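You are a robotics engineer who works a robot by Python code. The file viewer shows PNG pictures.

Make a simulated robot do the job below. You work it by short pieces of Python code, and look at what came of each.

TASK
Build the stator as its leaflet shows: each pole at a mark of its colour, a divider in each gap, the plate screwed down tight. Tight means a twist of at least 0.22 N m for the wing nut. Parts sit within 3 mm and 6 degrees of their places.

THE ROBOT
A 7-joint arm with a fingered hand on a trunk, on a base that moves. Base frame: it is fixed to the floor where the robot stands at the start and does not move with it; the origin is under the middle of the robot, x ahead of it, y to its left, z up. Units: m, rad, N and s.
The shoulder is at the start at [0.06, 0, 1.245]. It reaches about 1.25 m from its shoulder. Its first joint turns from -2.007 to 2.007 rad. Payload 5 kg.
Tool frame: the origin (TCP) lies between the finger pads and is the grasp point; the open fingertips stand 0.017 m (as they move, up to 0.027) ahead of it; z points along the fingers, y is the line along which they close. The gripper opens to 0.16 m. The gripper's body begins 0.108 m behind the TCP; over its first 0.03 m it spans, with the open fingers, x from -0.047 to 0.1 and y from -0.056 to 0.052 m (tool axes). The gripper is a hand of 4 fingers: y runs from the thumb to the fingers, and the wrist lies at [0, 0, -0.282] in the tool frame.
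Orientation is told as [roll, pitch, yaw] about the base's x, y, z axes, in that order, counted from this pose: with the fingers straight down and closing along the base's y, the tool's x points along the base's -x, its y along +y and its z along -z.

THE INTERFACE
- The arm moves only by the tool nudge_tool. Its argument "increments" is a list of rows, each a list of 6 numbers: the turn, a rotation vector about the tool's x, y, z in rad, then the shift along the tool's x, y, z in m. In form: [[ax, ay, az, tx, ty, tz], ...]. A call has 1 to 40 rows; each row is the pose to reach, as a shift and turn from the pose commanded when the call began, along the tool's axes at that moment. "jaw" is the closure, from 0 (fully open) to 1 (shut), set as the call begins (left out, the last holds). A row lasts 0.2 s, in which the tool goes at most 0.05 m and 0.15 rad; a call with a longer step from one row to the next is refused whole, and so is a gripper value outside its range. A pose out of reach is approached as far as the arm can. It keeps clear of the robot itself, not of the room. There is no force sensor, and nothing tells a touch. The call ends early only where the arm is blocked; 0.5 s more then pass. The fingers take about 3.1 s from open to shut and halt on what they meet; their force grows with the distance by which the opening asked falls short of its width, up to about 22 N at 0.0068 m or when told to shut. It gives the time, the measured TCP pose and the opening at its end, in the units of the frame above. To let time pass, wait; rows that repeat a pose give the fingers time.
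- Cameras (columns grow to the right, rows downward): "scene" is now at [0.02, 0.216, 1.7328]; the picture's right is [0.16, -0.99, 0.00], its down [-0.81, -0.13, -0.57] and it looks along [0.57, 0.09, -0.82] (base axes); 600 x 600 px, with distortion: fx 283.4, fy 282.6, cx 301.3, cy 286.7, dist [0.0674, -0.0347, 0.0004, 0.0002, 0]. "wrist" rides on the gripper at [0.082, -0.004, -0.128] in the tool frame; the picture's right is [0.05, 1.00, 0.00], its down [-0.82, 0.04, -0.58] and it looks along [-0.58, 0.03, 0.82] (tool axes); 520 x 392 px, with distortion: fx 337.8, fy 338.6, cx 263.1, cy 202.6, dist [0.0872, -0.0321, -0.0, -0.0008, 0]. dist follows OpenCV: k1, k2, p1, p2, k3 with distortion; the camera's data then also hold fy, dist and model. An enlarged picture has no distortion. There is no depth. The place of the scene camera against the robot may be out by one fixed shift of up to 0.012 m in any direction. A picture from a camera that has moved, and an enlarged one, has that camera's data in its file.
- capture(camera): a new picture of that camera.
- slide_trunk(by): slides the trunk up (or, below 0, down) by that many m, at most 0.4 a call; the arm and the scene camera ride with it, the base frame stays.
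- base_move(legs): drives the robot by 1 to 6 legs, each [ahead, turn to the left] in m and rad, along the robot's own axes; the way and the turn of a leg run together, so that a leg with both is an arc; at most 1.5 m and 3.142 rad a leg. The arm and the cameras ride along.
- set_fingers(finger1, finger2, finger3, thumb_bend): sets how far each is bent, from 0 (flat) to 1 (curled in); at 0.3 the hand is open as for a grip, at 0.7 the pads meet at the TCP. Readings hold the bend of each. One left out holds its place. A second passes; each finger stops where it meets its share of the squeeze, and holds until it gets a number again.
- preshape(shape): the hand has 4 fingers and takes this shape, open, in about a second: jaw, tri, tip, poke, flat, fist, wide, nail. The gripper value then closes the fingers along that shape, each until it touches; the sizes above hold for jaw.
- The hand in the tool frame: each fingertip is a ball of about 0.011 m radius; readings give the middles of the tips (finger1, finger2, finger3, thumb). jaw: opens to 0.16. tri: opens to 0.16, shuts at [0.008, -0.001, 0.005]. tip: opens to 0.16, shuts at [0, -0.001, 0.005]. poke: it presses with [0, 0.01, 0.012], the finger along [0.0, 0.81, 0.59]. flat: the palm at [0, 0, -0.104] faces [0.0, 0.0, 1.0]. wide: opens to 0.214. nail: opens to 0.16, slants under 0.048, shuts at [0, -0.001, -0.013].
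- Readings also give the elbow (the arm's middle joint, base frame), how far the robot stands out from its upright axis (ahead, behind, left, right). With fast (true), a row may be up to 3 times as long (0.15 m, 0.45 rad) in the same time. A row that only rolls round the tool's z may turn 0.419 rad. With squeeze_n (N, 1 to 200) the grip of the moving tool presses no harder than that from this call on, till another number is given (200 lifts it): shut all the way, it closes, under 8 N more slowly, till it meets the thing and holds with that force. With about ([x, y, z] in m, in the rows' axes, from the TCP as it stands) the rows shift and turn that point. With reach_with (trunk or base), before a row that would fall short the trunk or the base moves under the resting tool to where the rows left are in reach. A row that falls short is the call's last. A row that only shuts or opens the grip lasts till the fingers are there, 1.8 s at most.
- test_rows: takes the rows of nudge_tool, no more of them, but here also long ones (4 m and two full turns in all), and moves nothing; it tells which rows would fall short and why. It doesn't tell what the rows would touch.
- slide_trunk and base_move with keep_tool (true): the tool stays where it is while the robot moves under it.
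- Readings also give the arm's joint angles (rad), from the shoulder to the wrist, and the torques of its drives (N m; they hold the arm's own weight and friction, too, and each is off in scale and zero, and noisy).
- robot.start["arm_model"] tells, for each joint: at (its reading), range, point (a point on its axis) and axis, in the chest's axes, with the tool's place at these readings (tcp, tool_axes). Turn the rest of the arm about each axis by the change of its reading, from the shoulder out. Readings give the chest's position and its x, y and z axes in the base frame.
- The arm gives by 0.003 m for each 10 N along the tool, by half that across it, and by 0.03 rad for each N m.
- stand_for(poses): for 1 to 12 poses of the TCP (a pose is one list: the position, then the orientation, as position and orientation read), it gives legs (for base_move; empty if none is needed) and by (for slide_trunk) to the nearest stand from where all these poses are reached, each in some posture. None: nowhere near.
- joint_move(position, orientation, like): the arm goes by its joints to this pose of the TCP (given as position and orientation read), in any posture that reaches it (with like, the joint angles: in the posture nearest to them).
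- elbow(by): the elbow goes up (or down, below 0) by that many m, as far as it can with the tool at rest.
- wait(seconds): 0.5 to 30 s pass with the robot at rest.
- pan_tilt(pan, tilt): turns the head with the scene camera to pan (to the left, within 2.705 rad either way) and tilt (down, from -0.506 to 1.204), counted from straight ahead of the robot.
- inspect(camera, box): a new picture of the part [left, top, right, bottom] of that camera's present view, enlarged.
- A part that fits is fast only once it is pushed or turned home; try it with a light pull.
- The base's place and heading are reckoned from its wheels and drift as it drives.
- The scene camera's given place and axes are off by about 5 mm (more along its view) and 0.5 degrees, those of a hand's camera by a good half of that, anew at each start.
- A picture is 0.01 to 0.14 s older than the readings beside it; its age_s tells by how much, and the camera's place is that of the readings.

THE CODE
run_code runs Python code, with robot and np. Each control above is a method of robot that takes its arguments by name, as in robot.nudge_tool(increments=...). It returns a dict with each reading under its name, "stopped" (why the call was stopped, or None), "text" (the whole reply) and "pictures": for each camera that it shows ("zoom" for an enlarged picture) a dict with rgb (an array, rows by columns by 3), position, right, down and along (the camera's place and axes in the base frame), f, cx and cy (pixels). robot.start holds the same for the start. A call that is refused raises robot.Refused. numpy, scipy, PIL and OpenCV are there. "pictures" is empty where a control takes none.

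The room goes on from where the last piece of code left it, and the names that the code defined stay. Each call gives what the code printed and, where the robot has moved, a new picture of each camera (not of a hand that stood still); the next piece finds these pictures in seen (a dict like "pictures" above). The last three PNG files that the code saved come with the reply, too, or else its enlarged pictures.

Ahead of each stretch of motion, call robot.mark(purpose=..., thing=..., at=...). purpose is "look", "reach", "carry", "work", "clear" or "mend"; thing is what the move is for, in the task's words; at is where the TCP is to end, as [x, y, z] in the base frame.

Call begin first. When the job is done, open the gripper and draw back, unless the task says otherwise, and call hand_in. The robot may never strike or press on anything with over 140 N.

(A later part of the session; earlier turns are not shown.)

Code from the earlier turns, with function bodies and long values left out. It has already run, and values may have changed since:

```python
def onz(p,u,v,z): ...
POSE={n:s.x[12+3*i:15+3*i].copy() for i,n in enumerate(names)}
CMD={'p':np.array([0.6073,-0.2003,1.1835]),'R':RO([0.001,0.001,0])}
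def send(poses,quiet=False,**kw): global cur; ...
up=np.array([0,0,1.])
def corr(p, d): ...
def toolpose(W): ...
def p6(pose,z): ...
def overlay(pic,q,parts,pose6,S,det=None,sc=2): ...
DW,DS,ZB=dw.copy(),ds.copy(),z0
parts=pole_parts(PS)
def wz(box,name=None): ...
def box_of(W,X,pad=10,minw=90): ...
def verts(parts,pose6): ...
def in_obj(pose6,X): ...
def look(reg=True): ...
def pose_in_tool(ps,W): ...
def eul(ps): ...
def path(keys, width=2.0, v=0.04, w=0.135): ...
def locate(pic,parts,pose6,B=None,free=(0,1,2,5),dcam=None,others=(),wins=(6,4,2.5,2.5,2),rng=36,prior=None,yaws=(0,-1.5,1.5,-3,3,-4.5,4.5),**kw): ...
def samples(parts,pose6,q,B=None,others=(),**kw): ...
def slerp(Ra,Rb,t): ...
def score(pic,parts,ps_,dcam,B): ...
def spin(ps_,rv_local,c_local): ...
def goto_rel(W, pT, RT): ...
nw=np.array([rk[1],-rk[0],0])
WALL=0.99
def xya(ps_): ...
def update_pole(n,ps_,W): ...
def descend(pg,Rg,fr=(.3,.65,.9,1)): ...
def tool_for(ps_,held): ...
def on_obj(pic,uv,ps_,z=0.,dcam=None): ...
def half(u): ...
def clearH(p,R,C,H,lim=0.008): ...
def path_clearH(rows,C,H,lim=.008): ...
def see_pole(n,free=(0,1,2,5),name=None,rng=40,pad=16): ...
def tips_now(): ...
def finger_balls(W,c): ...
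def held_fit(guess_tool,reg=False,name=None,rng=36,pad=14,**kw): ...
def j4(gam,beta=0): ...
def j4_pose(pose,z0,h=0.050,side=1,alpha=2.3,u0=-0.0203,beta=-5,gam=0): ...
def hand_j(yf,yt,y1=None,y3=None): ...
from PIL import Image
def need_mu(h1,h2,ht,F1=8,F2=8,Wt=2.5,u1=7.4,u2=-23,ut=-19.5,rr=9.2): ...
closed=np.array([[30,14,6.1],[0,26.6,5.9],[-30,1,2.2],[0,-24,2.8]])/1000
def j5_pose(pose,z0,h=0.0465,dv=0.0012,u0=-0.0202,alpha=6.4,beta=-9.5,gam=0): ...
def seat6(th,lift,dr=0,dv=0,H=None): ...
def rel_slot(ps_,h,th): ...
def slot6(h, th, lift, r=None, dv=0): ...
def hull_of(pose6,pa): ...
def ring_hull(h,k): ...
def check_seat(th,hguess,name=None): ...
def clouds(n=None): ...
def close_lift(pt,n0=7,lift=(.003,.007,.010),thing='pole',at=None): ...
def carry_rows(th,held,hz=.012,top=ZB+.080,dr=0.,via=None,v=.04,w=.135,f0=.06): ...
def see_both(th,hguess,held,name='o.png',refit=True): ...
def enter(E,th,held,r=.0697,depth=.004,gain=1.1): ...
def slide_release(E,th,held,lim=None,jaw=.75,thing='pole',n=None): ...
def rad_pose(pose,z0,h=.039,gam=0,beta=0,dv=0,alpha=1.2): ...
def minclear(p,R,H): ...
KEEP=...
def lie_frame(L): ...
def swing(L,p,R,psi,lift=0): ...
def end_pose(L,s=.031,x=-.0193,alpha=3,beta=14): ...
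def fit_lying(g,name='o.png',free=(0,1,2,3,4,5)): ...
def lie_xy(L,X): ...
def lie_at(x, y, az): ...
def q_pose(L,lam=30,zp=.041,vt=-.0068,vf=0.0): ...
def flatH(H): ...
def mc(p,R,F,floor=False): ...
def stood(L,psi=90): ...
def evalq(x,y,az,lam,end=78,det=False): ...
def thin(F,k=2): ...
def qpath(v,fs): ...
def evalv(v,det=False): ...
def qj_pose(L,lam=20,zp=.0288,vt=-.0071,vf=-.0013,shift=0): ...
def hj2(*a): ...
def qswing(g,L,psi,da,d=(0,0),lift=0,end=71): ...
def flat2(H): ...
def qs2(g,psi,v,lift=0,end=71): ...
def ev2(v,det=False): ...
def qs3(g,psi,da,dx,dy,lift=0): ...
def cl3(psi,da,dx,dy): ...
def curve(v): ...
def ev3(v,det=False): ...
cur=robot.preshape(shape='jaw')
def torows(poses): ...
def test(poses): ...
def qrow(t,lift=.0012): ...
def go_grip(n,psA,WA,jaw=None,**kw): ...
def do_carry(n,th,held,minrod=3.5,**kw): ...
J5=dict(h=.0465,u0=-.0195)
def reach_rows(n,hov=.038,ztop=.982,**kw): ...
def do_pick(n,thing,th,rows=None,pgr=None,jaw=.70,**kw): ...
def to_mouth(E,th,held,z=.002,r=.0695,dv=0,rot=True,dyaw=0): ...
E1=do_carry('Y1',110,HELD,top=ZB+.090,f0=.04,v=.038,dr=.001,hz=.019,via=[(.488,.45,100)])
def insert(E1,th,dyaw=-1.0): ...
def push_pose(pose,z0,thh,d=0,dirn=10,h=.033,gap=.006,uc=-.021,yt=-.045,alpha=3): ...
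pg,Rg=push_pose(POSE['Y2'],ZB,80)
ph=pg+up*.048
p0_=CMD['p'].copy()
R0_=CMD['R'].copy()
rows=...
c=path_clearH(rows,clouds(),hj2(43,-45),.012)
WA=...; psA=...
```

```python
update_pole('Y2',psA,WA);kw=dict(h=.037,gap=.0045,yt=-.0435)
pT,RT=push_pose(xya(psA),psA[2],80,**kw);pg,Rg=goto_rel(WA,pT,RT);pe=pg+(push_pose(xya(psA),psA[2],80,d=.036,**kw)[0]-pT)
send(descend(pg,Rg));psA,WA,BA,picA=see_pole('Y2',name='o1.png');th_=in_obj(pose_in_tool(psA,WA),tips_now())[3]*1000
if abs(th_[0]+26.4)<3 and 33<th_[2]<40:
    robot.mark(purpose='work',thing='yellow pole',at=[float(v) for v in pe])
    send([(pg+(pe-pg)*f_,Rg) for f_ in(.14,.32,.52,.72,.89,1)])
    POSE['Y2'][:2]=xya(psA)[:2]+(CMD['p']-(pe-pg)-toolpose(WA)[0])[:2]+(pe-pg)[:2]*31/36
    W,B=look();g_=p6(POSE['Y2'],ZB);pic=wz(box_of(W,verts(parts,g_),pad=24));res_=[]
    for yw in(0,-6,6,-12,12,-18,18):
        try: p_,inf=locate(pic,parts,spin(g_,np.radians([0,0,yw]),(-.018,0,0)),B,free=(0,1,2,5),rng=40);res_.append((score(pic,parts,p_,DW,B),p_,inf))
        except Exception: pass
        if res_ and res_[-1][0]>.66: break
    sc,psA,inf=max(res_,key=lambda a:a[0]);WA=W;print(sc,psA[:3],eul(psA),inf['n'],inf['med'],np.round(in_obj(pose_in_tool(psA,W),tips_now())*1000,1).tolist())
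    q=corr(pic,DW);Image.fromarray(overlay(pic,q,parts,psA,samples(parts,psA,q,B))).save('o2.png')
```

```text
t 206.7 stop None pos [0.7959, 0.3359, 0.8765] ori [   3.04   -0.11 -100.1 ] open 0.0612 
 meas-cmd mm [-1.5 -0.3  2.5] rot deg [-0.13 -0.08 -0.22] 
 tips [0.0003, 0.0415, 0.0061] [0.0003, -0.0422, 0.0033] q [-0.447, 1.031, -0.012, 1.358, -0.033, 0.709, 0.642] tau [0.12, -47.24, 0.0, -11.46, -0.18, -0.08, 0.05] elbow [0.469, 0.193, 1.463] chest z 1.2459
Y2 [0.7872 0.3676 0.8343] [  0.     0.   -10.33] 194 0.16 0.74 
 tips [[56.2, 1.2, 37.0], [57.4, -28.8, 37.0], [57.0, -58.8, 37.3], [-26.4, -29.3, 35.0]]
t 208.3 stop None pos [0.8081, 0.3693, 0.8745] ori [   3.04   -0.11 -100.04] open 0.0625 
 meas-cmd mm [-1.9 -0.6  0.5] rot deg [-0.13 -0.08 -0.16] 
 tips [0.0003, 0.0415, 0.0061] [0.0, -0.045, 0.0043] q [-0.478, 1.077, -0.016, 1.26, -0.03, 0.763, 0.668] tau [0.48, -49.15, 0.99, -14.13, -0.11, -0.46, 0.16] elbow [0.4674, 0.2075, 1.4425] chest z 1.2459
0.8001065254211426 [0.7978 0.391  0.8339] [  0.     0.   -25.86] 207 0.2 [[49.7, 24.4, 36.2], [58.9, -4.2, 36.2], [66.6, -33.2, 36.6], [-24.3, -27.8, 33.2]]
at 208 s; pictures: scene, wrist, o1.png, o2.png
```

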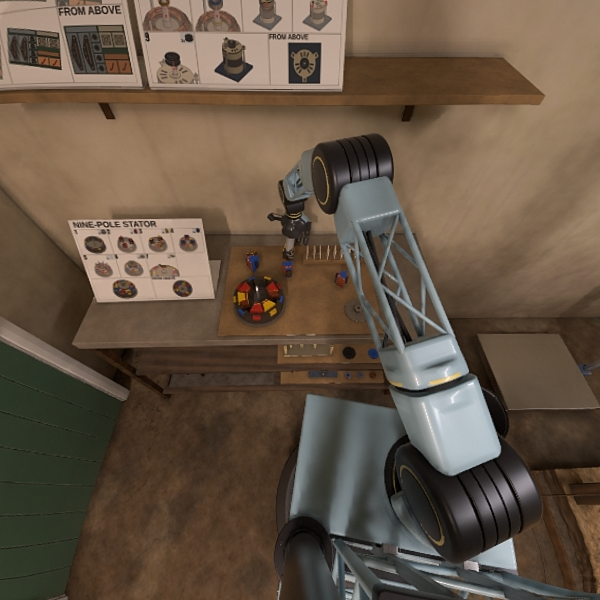

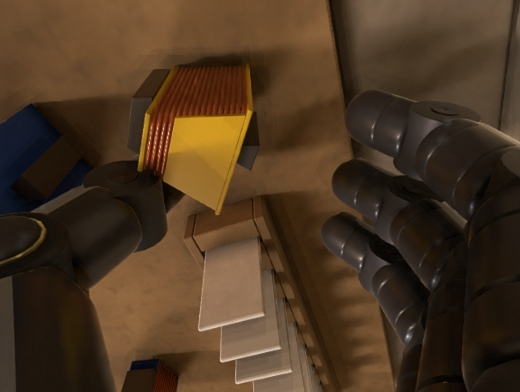

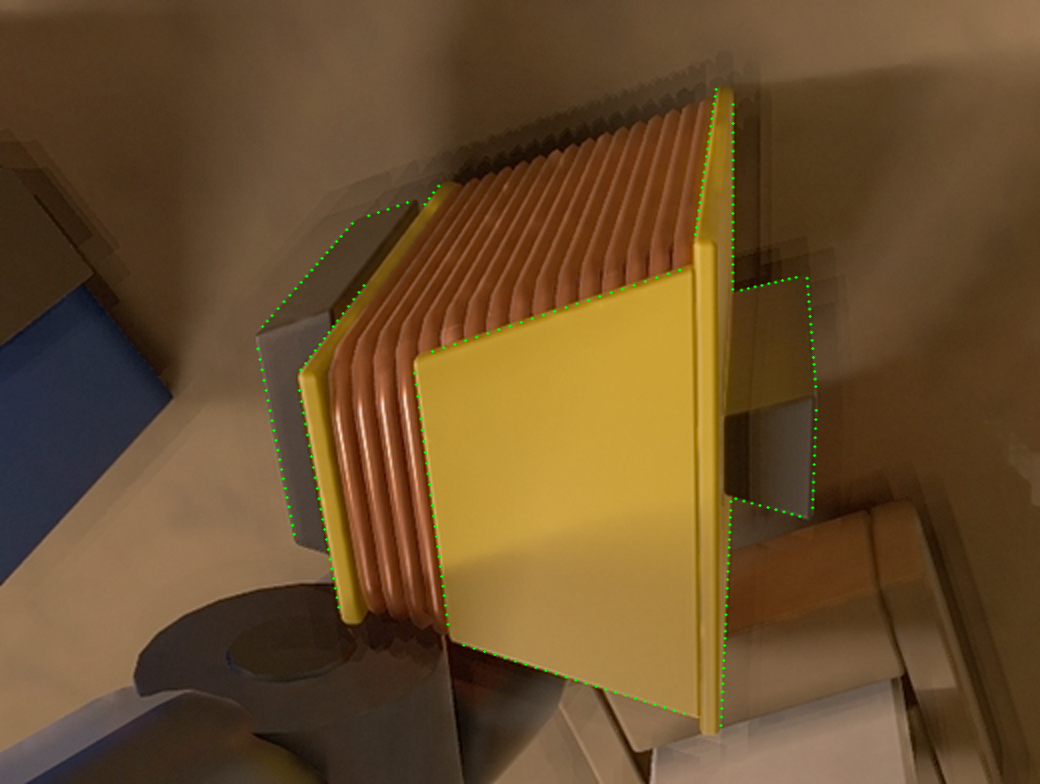

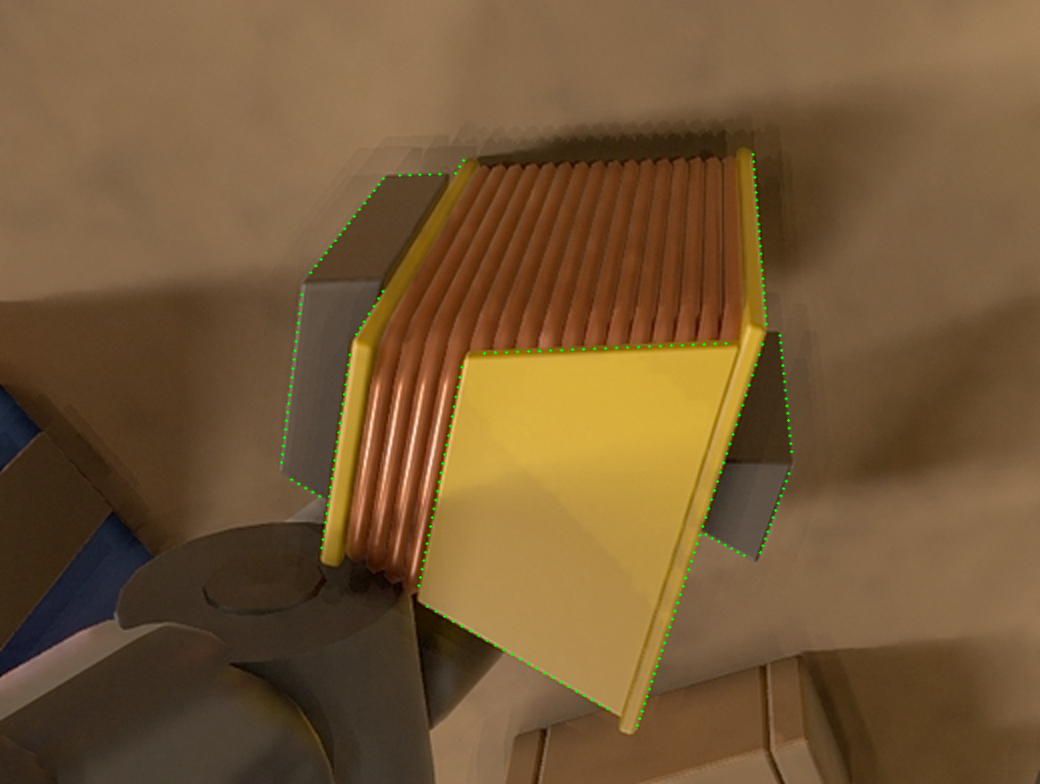

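```python
POSE['Y2']=xya(psA);C=clouds('Y2')
for gam in(0,4):
  for a in(35,32):
    pg,Rg=j5_pose(POSE['Y2'],ZB,gam=gam,**J5);print(gam,a,path_clearH([(pg+up*d,Rg) for d in(0,.01,.02,.04)],C,hj2(a,-a-2),.015))
```

```text
0 35 {'f1/div': (8.1, 0), 'f3/B3': (5.8, 0), 'wrist/wall': (22.1, 0)}
0 32 {'f1/div': (10.0, 0), 'f3/B3': (7.2, 0), 'wrist/wall': (22.1, 0)}
4 35 {'f1/div': (8.1, 0), 'f3/B3': (7.1, 0), 'cam/wall': (28.5, 0), 'wrist/wall': (22.0, 0)}
4 32 {'f1/div': (10.0, 0), 'f3/B3': (8.0, 0), 'cam/wall': (28.5, 0), 'wrist/wall': (22.0, 0)}
at 208 s; pictures: none, as the robot has not moved
```

```python
q=corr(KEEP['Y2hover']['W'],DW);print([round(float(onz(q,*uv,.821)@nw),3) for uv in((486,2),(479,108))],WALL)
pg,Rg=j5_pose(POSE['Y2'],ZB,**J5);ph=pg+up*.04;p0_=CMD['p'].copy();R0_=CMD['R'].copy();vv=np.array([-np.sin(POSE['Y2'][2]),np.cos(POSE['Y2'][2]),0])
rows=path([(p0_+up*.062-vv*.003,R0_,.025),(ph+up*.014,Rg,.03),(ph,Rg,.012)],width=1.6,w=.14)
c=path_clearH(rows,clouds(),hj2(41,-43),.012);print(len(rows),c,path_clearH(rows,clouds(),hj2(35,-37),.012),test(rows))
```

```text
[0.992, 0.993] 0.99
19 {'thumb/Y2': (-2.6, 0), 'cam/wall': (22.9, 13), 'wrist/wall': (22.1, 17)} {'thumb/Y2': (-5.9, 0), 'cam/wall': (22.9, 13), 'wrist/wall': (22.1, 17)} every row is in reach
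at 208 s; pictures: scene, wrist
```

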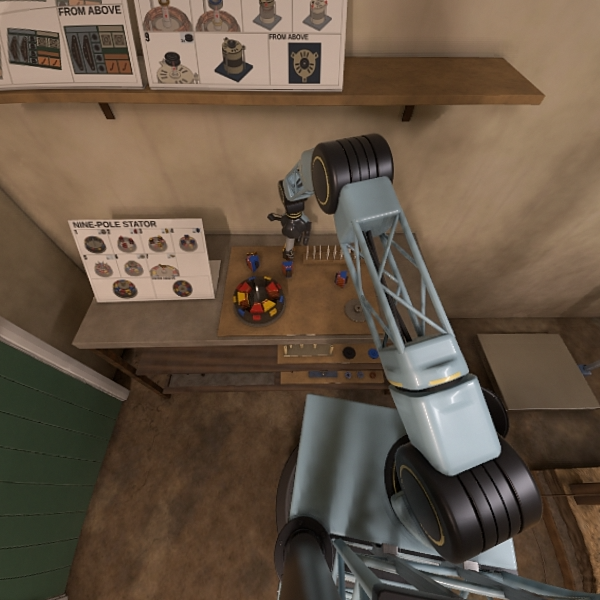

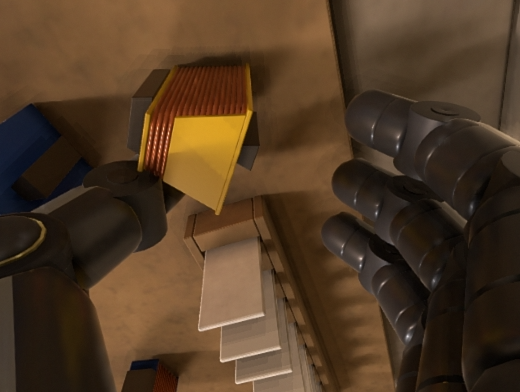

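```python
rows=path([(p0_+up*.012-vv*.007,R0_,.012),(p0_+up*.062-vv*.004,R0_,.025),(ph+up*.014,Rg,.03),(ph,Rg,.012)],width=1.6,w=.14)
print(len(rows),path_clearH(rows,clouds(),hj2(41.5,-45),.012))
robot.mark(purpose='reach',thing='yellow pole',at=[float(v) for v in pg]);send(rows)
psA,WA,BA,picA=see_pole('Y2',name='o.png');print(np.round((psA[:2]-POSE['Y2'][:2])*1000,1))
ptA,ok=go_grip('Y2',psA,WA,jaw=.715,**J5)
if ok: G_=close_lift(ptA,n0=6,thing='yellow pole',at=tool_for(seat6(-10,.02),E1['pt'])[0])
```

```text
20 {'thumb/Y2': (0.1, 0), 'cam/wall': (23.0, 14), 'wrist/wall': (22.1, 18)}
t 212.7 stop None pos [0.7807, 0.4002, 0.9266] ori [  6.47  -9.74 153.04] open 0.0616 
 meas-cmd mm [-0.7  0.3  1.7] rot deg [ 0.15  0.26 -0.03] 
 tips [0.0003, 0.0415, 0.0061] [0.0, -0.0443, 0.0034] q [-0.644, 1.152, -0.344, 1.031, 0.407, 1.213, 2.311] tau [-0.1, -51.03, -3.22, -11.97, 0.01, 0.34, 0.05] elbow [0.4472, 0.2709, 1.4122] chest z 1.245
Y2 [0.8015 0.39   0.8337] [  0.     0.   -25.67] 135 0.19 0.63 
 tips [[5.0, -41.0, 84.8], [-24.6, -41.4, 89.8], [-54.1, -40.2, 95.1], [-23.8, 44.2, 82.9]]
[ 3.7 -1.1]
t 213.8 stop None pos [0.7861, 0.3978, 0.8866] ori [  6.42  -9.74 153.04] open 0.0446 
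 meas-cmd mm [ 0.3 -0.2  1.2] rot deg [ 0.32  0.34 -0.29] 
 tips [0.0004, 0.0328, 0.0062] [-0.0004, -0.0353, 0.0042] q [-0.63, 1.21, -0.335, 1.0, 0.414, 1.185, 2.307] tau [-0.12, -51.06, -4.66, -12.76, -0.02, 0.4, 0.19] elbow [0.4546, 0.2721, 1.3826] chest z 1.245
Y2 [0.8028 0.3897 0.833 ] [  0.     0.   -25.88] 134 0.2 0.58 
 tips [[10.6, -32.6, 44.7], [-19.0, -32.5, 49.6], [-48.5, -33.7, 55.0], [-18.8, 35.4, 44.1]]
closed [[10.6, -14.3, 42.7], [-18.9, -26.3, 49.3], [-48.0, 0.0, 55.1], [-18.5, 24.3, 46.7]]
216.2 [[0.0305, 0.0145, 0.0076], [-0.0005, 0.0291, 0.0055], [-0.0303, 0.009, 0.005], [0.0002, -0.0278, 0.0044]]
217.3 [[0.0296, 0.0147, 0.0059], [-0.0005, 0.0286, 0.0073], [-0.0293, -0.0011, 0.0023], [-0.0003, -0.023, 0.0031]]
pole [0.8017 0.3915 0.8444] [  2.94   0.64 -20.84] 120 0.17 0.59 tips [[8.2, -14.7, 43.9], [-22.8, -25.2, 49.2], [-48.8, 8.1, 53.5], [-17.5, 26.1, 44.7]]
at 217 s; pictures: scene, wrist, o.png, o2.png
```

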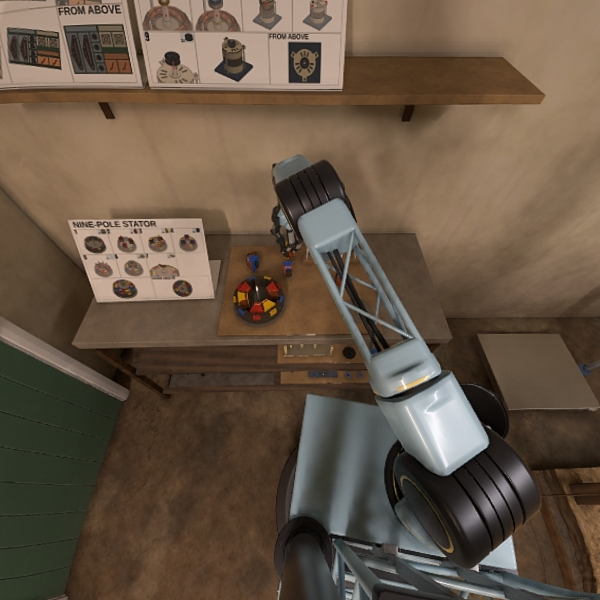

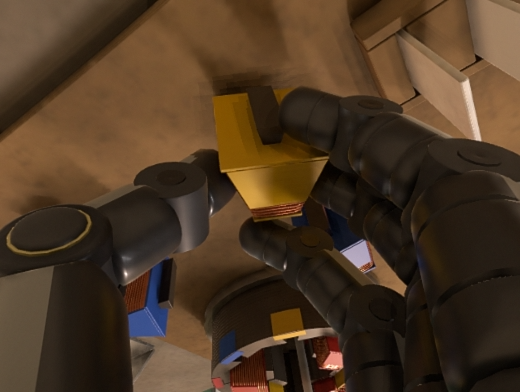

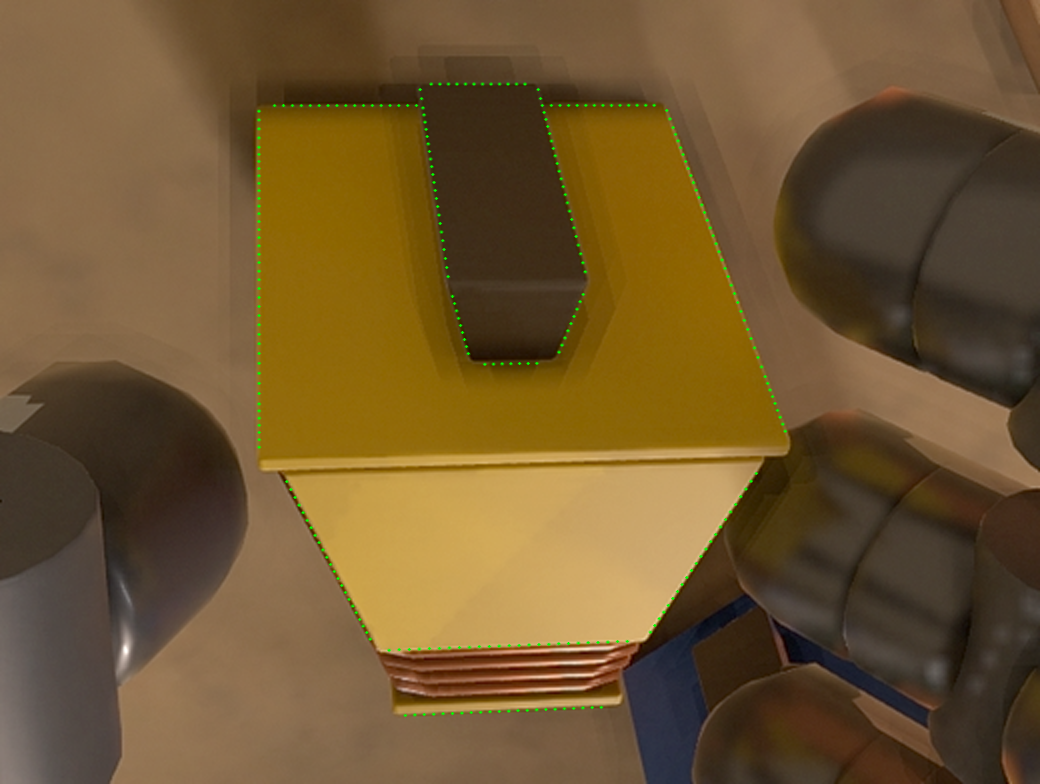

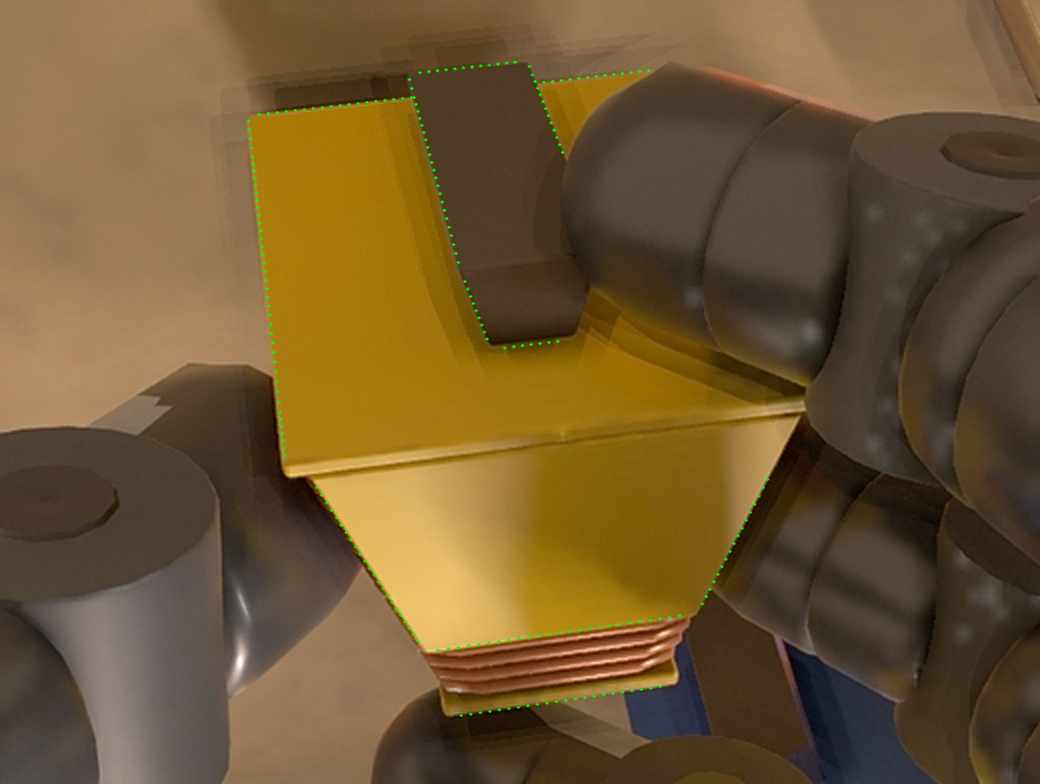

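```python
HELD=G_[0]
robot.mark(purpose='carry',thing='yellow pole',at=[float(v) for v in tool_for(seat6(-10,.048+.019,dr=.002),HELD)[0]])
E1=do_carry('Y2',-10,HELD,top=ZB+.088,f0=.03,v=.035,dr=.002,hz=.019)
```

```text
12 {'R1': (8.8, 11)} {'cam/wall': (27.7, 0), 'wrist/wall': (18.9, 0), 'f3/rod': (10.5, 11)} every row is in reach
t 220.3 stop None pos [0.5915, 0.4529, 0.9638] ori [  9.68  -8.31 163.52] open 0.0182 
 meas-cmd mm [-1.7  1.5  1.8] rot deg [-0.06  0.03 -0.11] 
 tips [0.0005, 0.0274, 0.0062] [-0.0005, -0.0245, 0.003] q [-0.913, 0.89, -0.335, 1.506, 0.326, 1.028, 2.309] tau [-0.09, -45.0, -3.84, -12.06, -0.09, 0.97, 0.05] elbow [0.3217, 0.3147, 1.5274] chest z 1.245
[[0.0297, 0.0143, 0.0071], [0.0005, 0.0274, 0.0062], [-0.0293, -0.0011, 0.0023], [-0.0005, -0.0245, 0.003]]
pole n/med/inl 141 0.29 0.96 tips [[7.0, -15.1, 42.4], [-23.8, -24.1, 48.9], [-49.8, 8.2, 52.0], [-17.8, 27.3, 44.2]]
housing [0.5424 0.4577 0.8912] 29.94 251 0.11 
 fit : tongue tip (r,v,z) [76.36  0.43 31.12] face bottom [67.75  0.17 19.75] rot [-0.7   1.56  0.83] 
 held: tongue tip (r,v,z) [76.37  0.14 31.1 ] face bottom [68.06  0.12 19.51] rot [-0.05  0.07  0.05]
at 220 s; pictures: scene, wrist, o.png
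```

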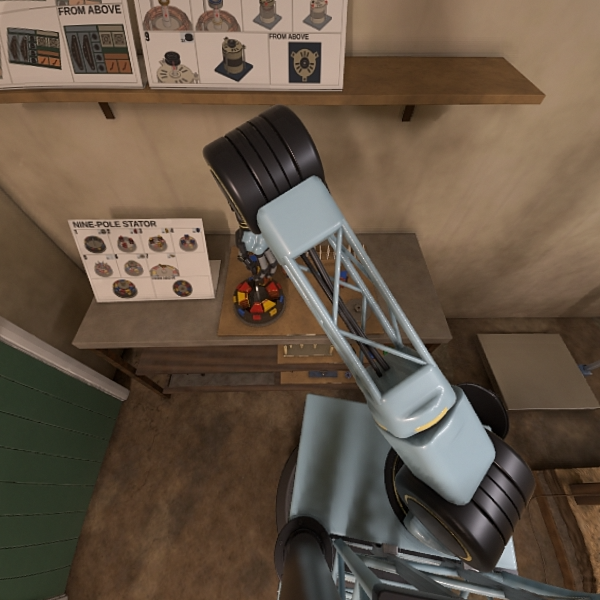

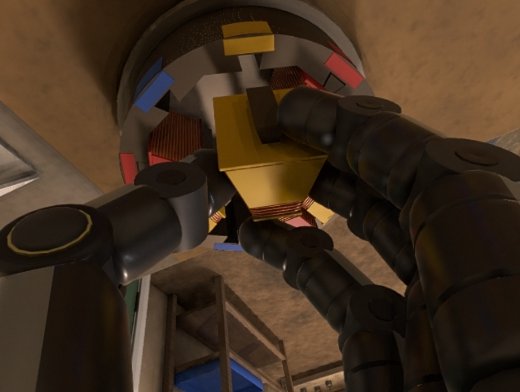

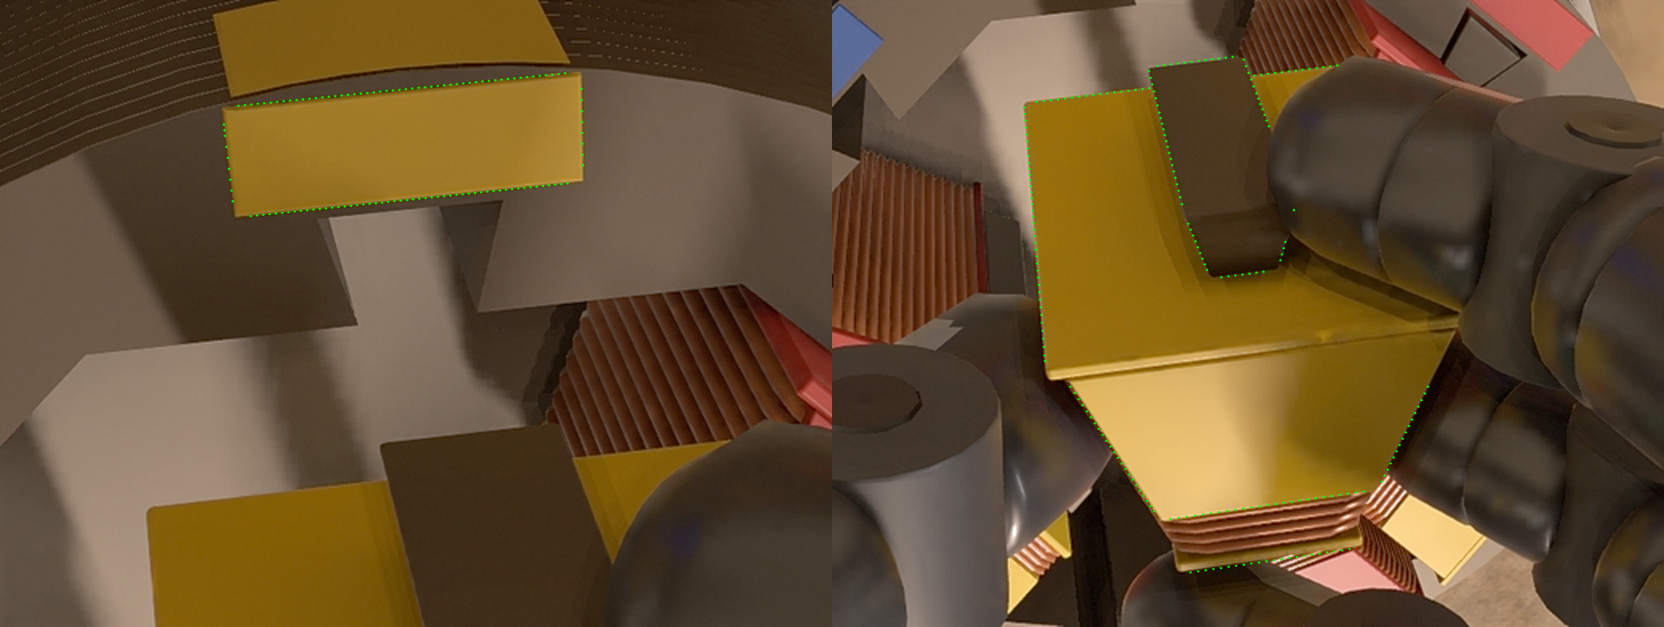

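```python
HELD,E3=insert(E1,-10,dyaw=-1.3)
```

```text
move mm [  0.3  -0.  -29.3] [ 0.4 -1.7 -2.1]
pole n/med/inl 116 0.24 0.98 tips [[7.4, -15.1, 43.0], [-23.4, -24.0, 49.5], [-49.4, 8.3, 52.4], [-17.7, 26.5, 43.5]]
housing [0.5425 0.4582 0.8916] 30.15 221 0.17 
 fit : tongue tip (r,v,z) [78.34 -1.55  0.48] face bottom [ 69.99  -1.41 -11.08] rot [ 0.05  0.26 -0.9 ] 
 held: tongue tip (r,v,z) [78.77 -1.61  1.  ] face bottom [ 70.44  -1.5  -10.58] rot [-0.15  0.16 -0.95]
move mm [-0.6  1.7 -4. ] [0. 0. 0.]
t 222.5 stop None pos [0.5909, 0.4509, 0.9283] ori [  8.94  -6.99 161.8 ] open 0.0173 
 meas-cmd mm [-2.1 -2.1 -0.4] rot deg [-0.14  0.22  0.21] 
 tips [0.0005, 0.0274, 0.0062] [-0.0002, -0.0238, 0.0042] q [-0.916, 0.923, -0.333, 1.529, 0.347, 0.949, 2.327] tau [0.35, -45.2, -3.51, -11.9, -0.17, 0.73, 0.01] elbow [0.3306, 0.3244, 1.5143] chest z 1.245
[[0.0297, 0.0143, 0.0071], [0.0005, 0.0274, 0.0062], [-0.0293, -0.0011, 0.0023], [-0.0002, -0.0238, 0.0042]]
pole n/med/inl 116 0.22 1.0 tips [[6.6, -15.5, 42.7], [-24.2, -24.3, 49.3], [-49.8, 8.3, 53.2], [-17.9, 26.3, 44.4]]
housing [0.5419 0.4571 0.8905] 30.16 208 0.2 
 fit : tongue tip (r,v,z) [78.02 -0.68 -2.81] face bottom [ 69.82  -0.91 -14.48] rot [-1.25 -0.5  -0.15] 
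 held: tongue tip (r,v,z) [77.52 -0.53 -2.31] face bottom [ 69.21  -0.44 -13.9 ] rot [-0.18  0.05 -0.9 ]
at 223 s; pictures: scene, wrist, o1.png, o2.png
```

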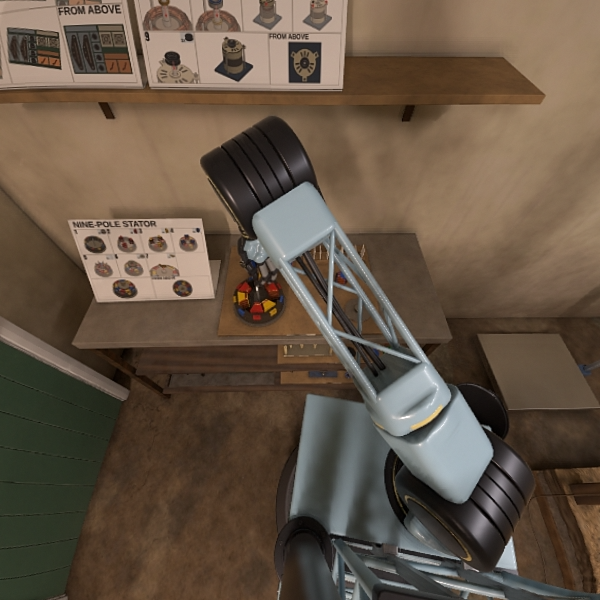

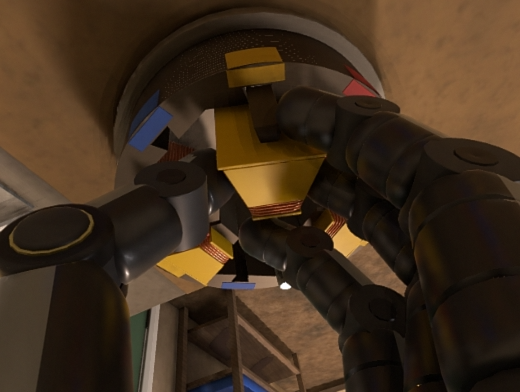

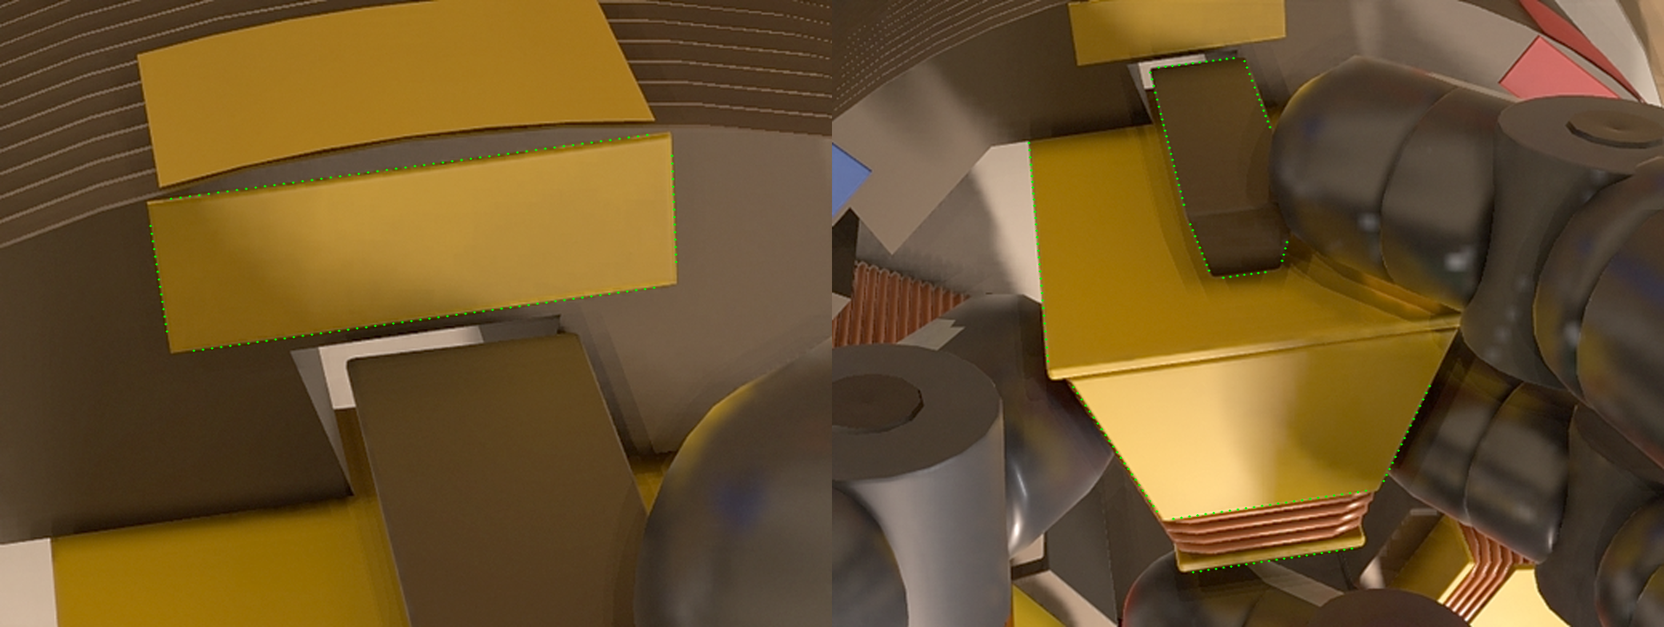

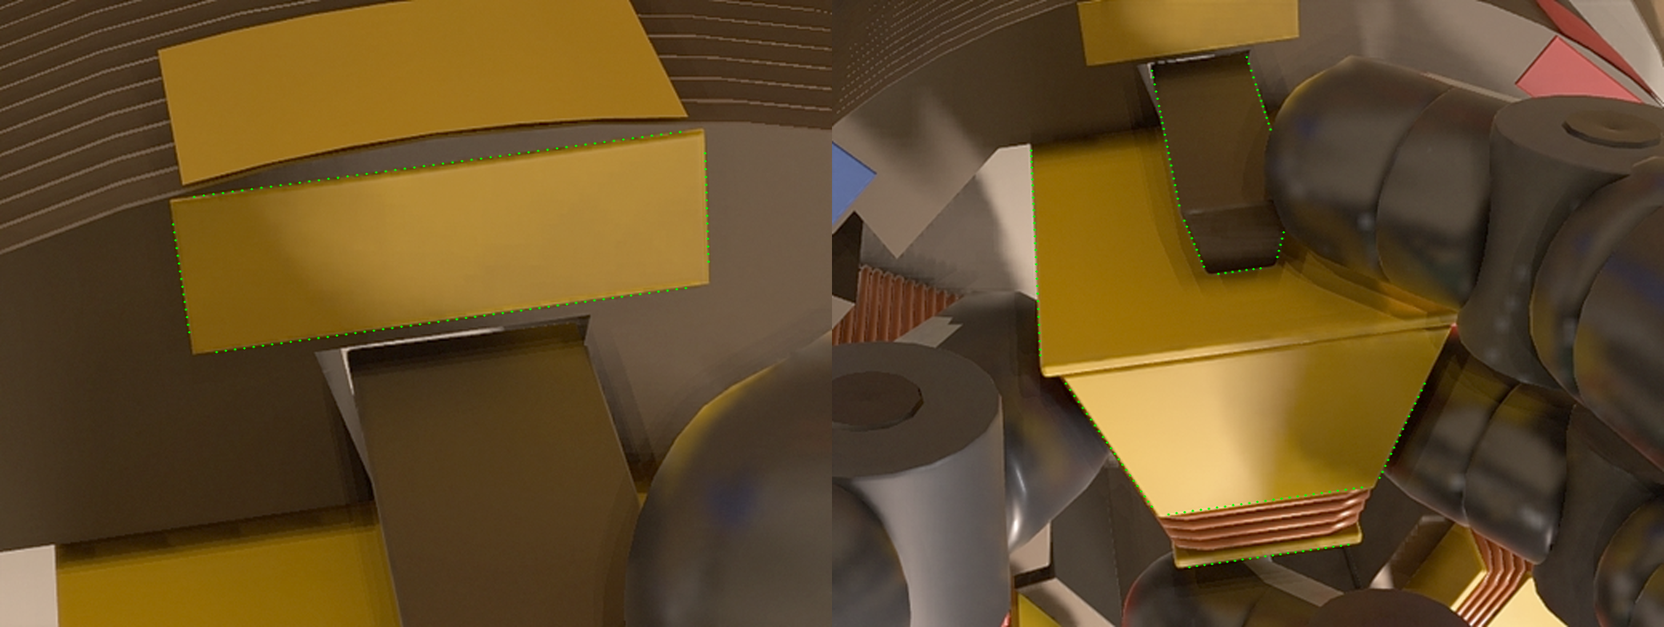

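```python
h_,ps_,W=slide_release(E3,-10,HELD,thing='yellow pole',n='Y2',lim=-25,jaw=.76)
print(POSE)
```

```text
down 11.1 to -25
[0.5925, 0.4535, 0.9177] [[0.0297, 0.0143, 0.0071], [0.0005, 0.0274, 0.0062], [-0.0293, -0.0011, 0.0023], [-0.0002, -0.0238, 0.0042]] None
seat: face bottom (r,v,z) [ 71.15  -0.08 -46.57] tongue top [79.45 -0.27  1.13] rot [ 0.    0.   -1.27] 75 0.11 | housing [0.542  0.4577 0.8911] 30.03
{'Y1': array([0.5172, 0.2311, 0.893 ]), 'R1': array([0.5639, 0.2962, 0.0148]), 'B1': array([ 0.7024,  0.5122, -1.8943]), 'R2': array([ 0.7758,  0.4382, -1.1469]), 'B2': array([ 0.6853,  0.1514, -1.6444]), 'R3': array([0.6037, 0.275 , 2.2955]), 'Y2': array([ 0.8023,  0.3892, -0.448 ]), 'B3': array([0.713 , 0.3838, 0.312 ]), 'Y3': array([ 0.6967,  0.2925, -0.9812])}
at 225 s; pictures: scene, wrist, w.png, o.png
```

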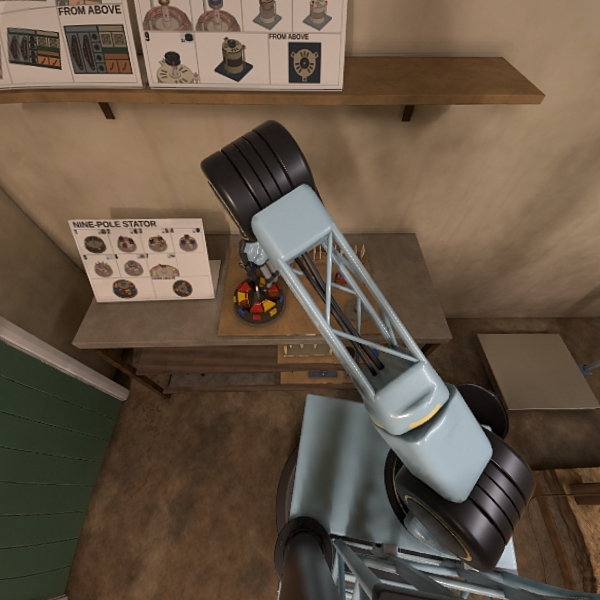

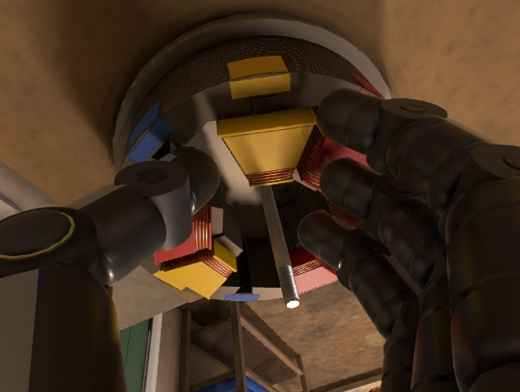

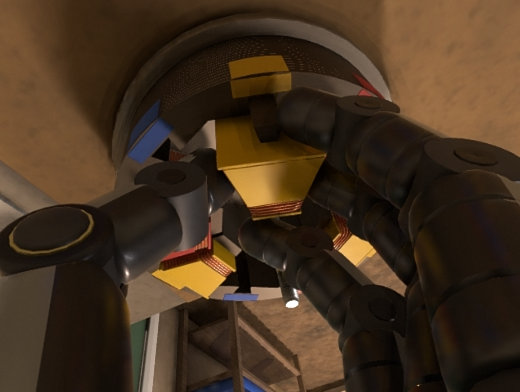

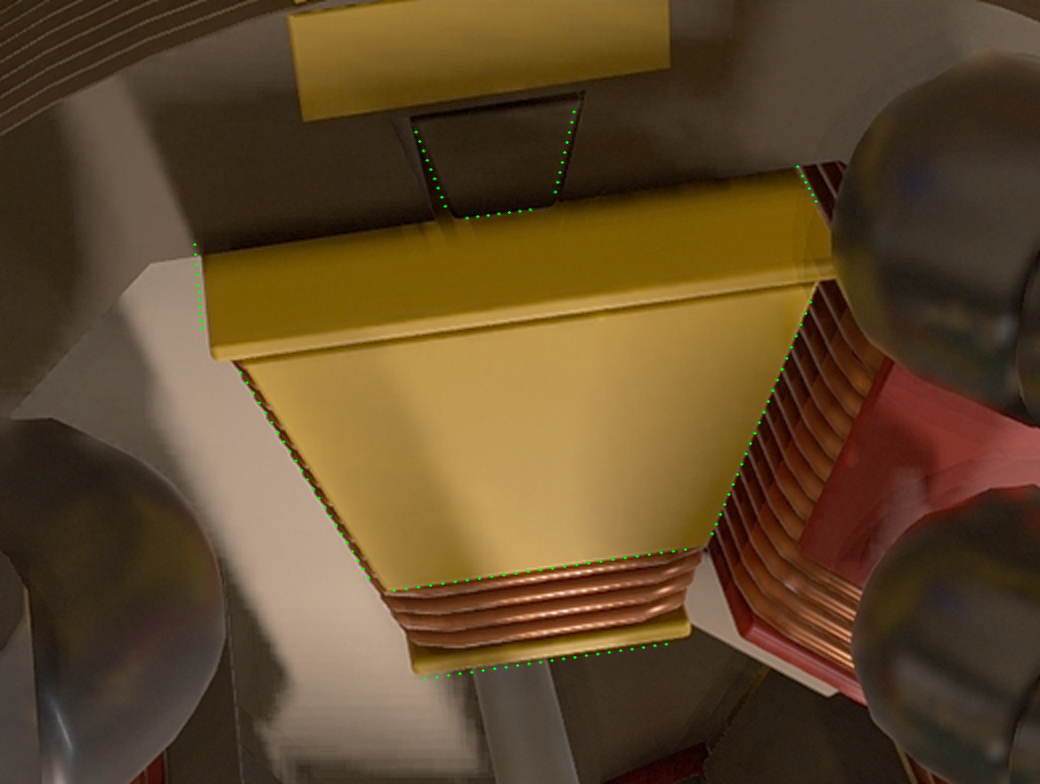

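```python
print(closed); print(cur['fingertips'],cur['joints'] if 'joints' in cur else cur.keys())
for al in (6.4,3.5,2):
    p,R=j5_pose(np.array([0,0,0.]),0,alpha=al,**J5);print(al,np.round((closed@R.T+p)*1000,1).tolist())
for n in ['B3','B2','B1']:
    rows,pgr=reach_rows(n,alpha=3.5,**J5);print(n,len(rows),path_clearH(rows,clouds(),hj2(35,-37),.010),test(rows))
    pg,Rg=j5_pose(POSE[n],ZB,alpha=3.5,**J5);print('  at grip',clearH(pg,Rg,clouds(n),hj2(35,-37)) if True else '')
```

```text
[[ 0.03    0.014   0.0061]
 [ 0.      0.0266  0.0059]
 [-0.03    0.001   0.0022]
 [ 0.     -0.024   0.0028]]
[[0.0301, 0.03, 0.0067], [-0.0006, 0.0355, 0.0061], [-0.03, 0.0298, 0.0071], [0.0003, -0.0328, 0.0042]] dict_keys(['stopped', 'text', 'time_s', 'position', 'orientation', 'opening', 'shape', 'bend', 'fingertips', 'joint angles', 'joint torques', 'elbow', "joints allow a turn about the tool's z of", 'trunk travel left (down, up)', 'robot x, y, heading', 'stands out', 'chest position', 'chest axes', 'head pan, tilt', 'pictures'])
6.4 [[9.9, -14.4, 42.3], [-19.6, -26.3, 48.8], [-48.6, 0.1, 54.5], [-19.1, 24.3, 46.2]]
3.5 [[9.9, -14.1, 41.5], [-19.6, -26.4, 47.4], [-48.6, -0.3, 54.4], [-19.1, 24.3, 47.4]]
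2 [[9.9, -14.0, 41.1], [-19.6, -26.4, 46.7], [-48.6, -0.5, 54.4], [-19.1, 24.3, 48.0]]
B3 10 {'f2/R1': (9.1, 0), 'f1/R1': (8.7, 0)} every row is in reach
  at grip {}
B2 15 {'f2/R1': (9.5, 0), 'f1/R1': (9.0, 0)} every row is in reach
  at grip {}
B1 17 {'f2/R1': (9.4, 0), 'f1/R1': (8.9, 0)} would fall short: row 13, 14, 15, 16, 17 (row 13: joint 7 at its end (1 is at the shoulder); short by 0.008 m and 0.07 rad; another posture of the arm reaches the last pose; with reach_with the robot looks for a place from which the rows are in reach)
  at grip {}
at 225 s; pictures: scene, wrist
```

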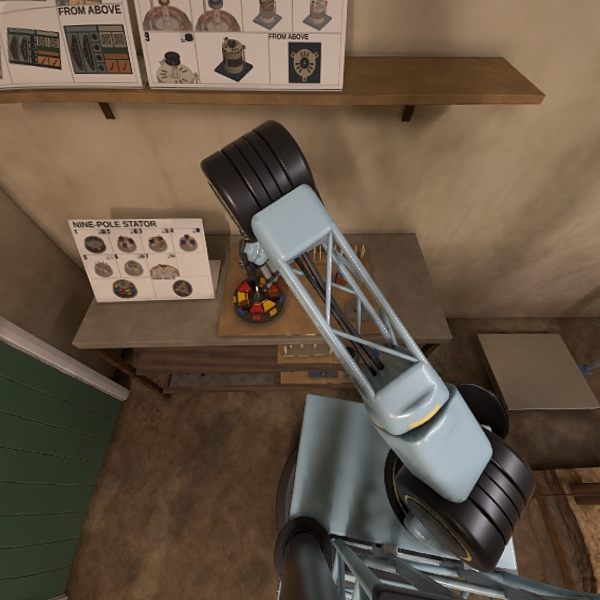

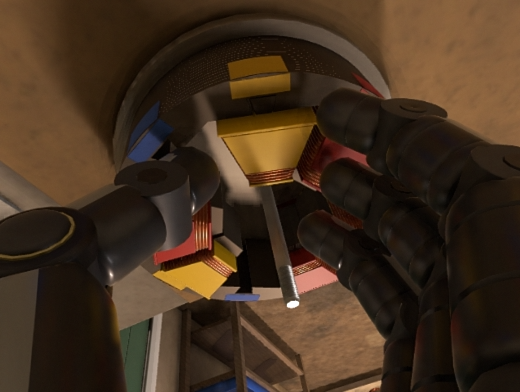

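```python
J6=dict(h=.0472,u0=-.0195,alpha=4.0)
G_=do_pick('B3','blue pole',30,**J6)
```

```text
10 {'f2/R1': (9.1, 0), 'f1/R1': (8.6, 0)} every row is in reach
t 227.4 stop None pos [0.6942, 0.3782, 0.9252] ori [   4.18   -9.57 -162.89] open 0.0467 
 meas-cmd mm [-0.8 -0.4  1.6] rot deg [-0.15  0.05 -0.08] 
 tips [-0.0006, 0.0355, 0.0061] [-0.0001, -0.0369, 0.0056] q [-0.686, 0.97, -0.222, 1.4, 0.185, 0.974, 1.689] tau [-1.33, -45.58, -2.78, -11.42, -0.34, 0.41, 0.19] elbow [0.4045, 0.2659, 1.4931] chest z 1.245
B3 [0.7136 0.3858 0.833 ] [ 0.    0.   17.83] 171 0.12 0.72 
 tips [[8.1, -35.7, 80.1], [-21.3, -36.4, 86.7], [-51.0, -34.2, 90.4], [-21.2, 35.9, 81.9]]
t 228.6 stop None pos [0.6952, 0.3813, 0.8863] ori [   4.18   -9.57 -163.01] open 0.0467 
 meas-cmd mm [-1.   1.2  0.5] rot deg [-0.33  0.16 -0.2 ] 
 tips [-0.0006, 0.0355, 0.0061] [-0.0001, -0.0369, 0.0056] q [-0.682, 1.028, -0.216, 1.381, 0.194, 0.935, 1.691] tau [0.65, -46.33, -2.07, -12.11, -0.16, 0.29, 0.12] elbow [0.4132, 0.2796, 1.4678] chest z 1.245
B3 [0.7138 0.3845 0.8325] [ 0.    0.   17.82] 165 0.2 0.66 
 tips [[10.0, -33.4, 41.4], [-19.4, -34.0, 47.9], [-49.2, -31.8, 51.5], [-19.3, 38.2, 43.1]]
closed [[10.2, -13.0, 41.4], [-19.3, -25.1, 47.5], [-48.3, 1.0, 54.2], [-18.8, 25.6, 46.8]]
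231.0 [[0.0301, 0.0166, 0.006], [0.0004, 0.029, 0.0057], [-0.0296, 0.0046, 0.0036], [-0.0001, -0.0229, 0.0027]]
232.1 [[0.0305, 0.0158, 0.0063], [-0.0001, 0.0298, 0.0072], [-0.0303, 0.0006, 0.0021], [0.0001, -0.0215, 0.0035]]
pole [0.7115 0.3848 0.8455] [ 2.96  1.45 23.29] 152 0.2 0.73 tips [[7.2, -14.8, 41.8], [-23.8, -25.3, 46.7], [-49.7, 7.6, 52.3], [-18.2, 25.8, 44.1]]
at 232 s; pictures: scene, wrist, o.png, o2.png
```

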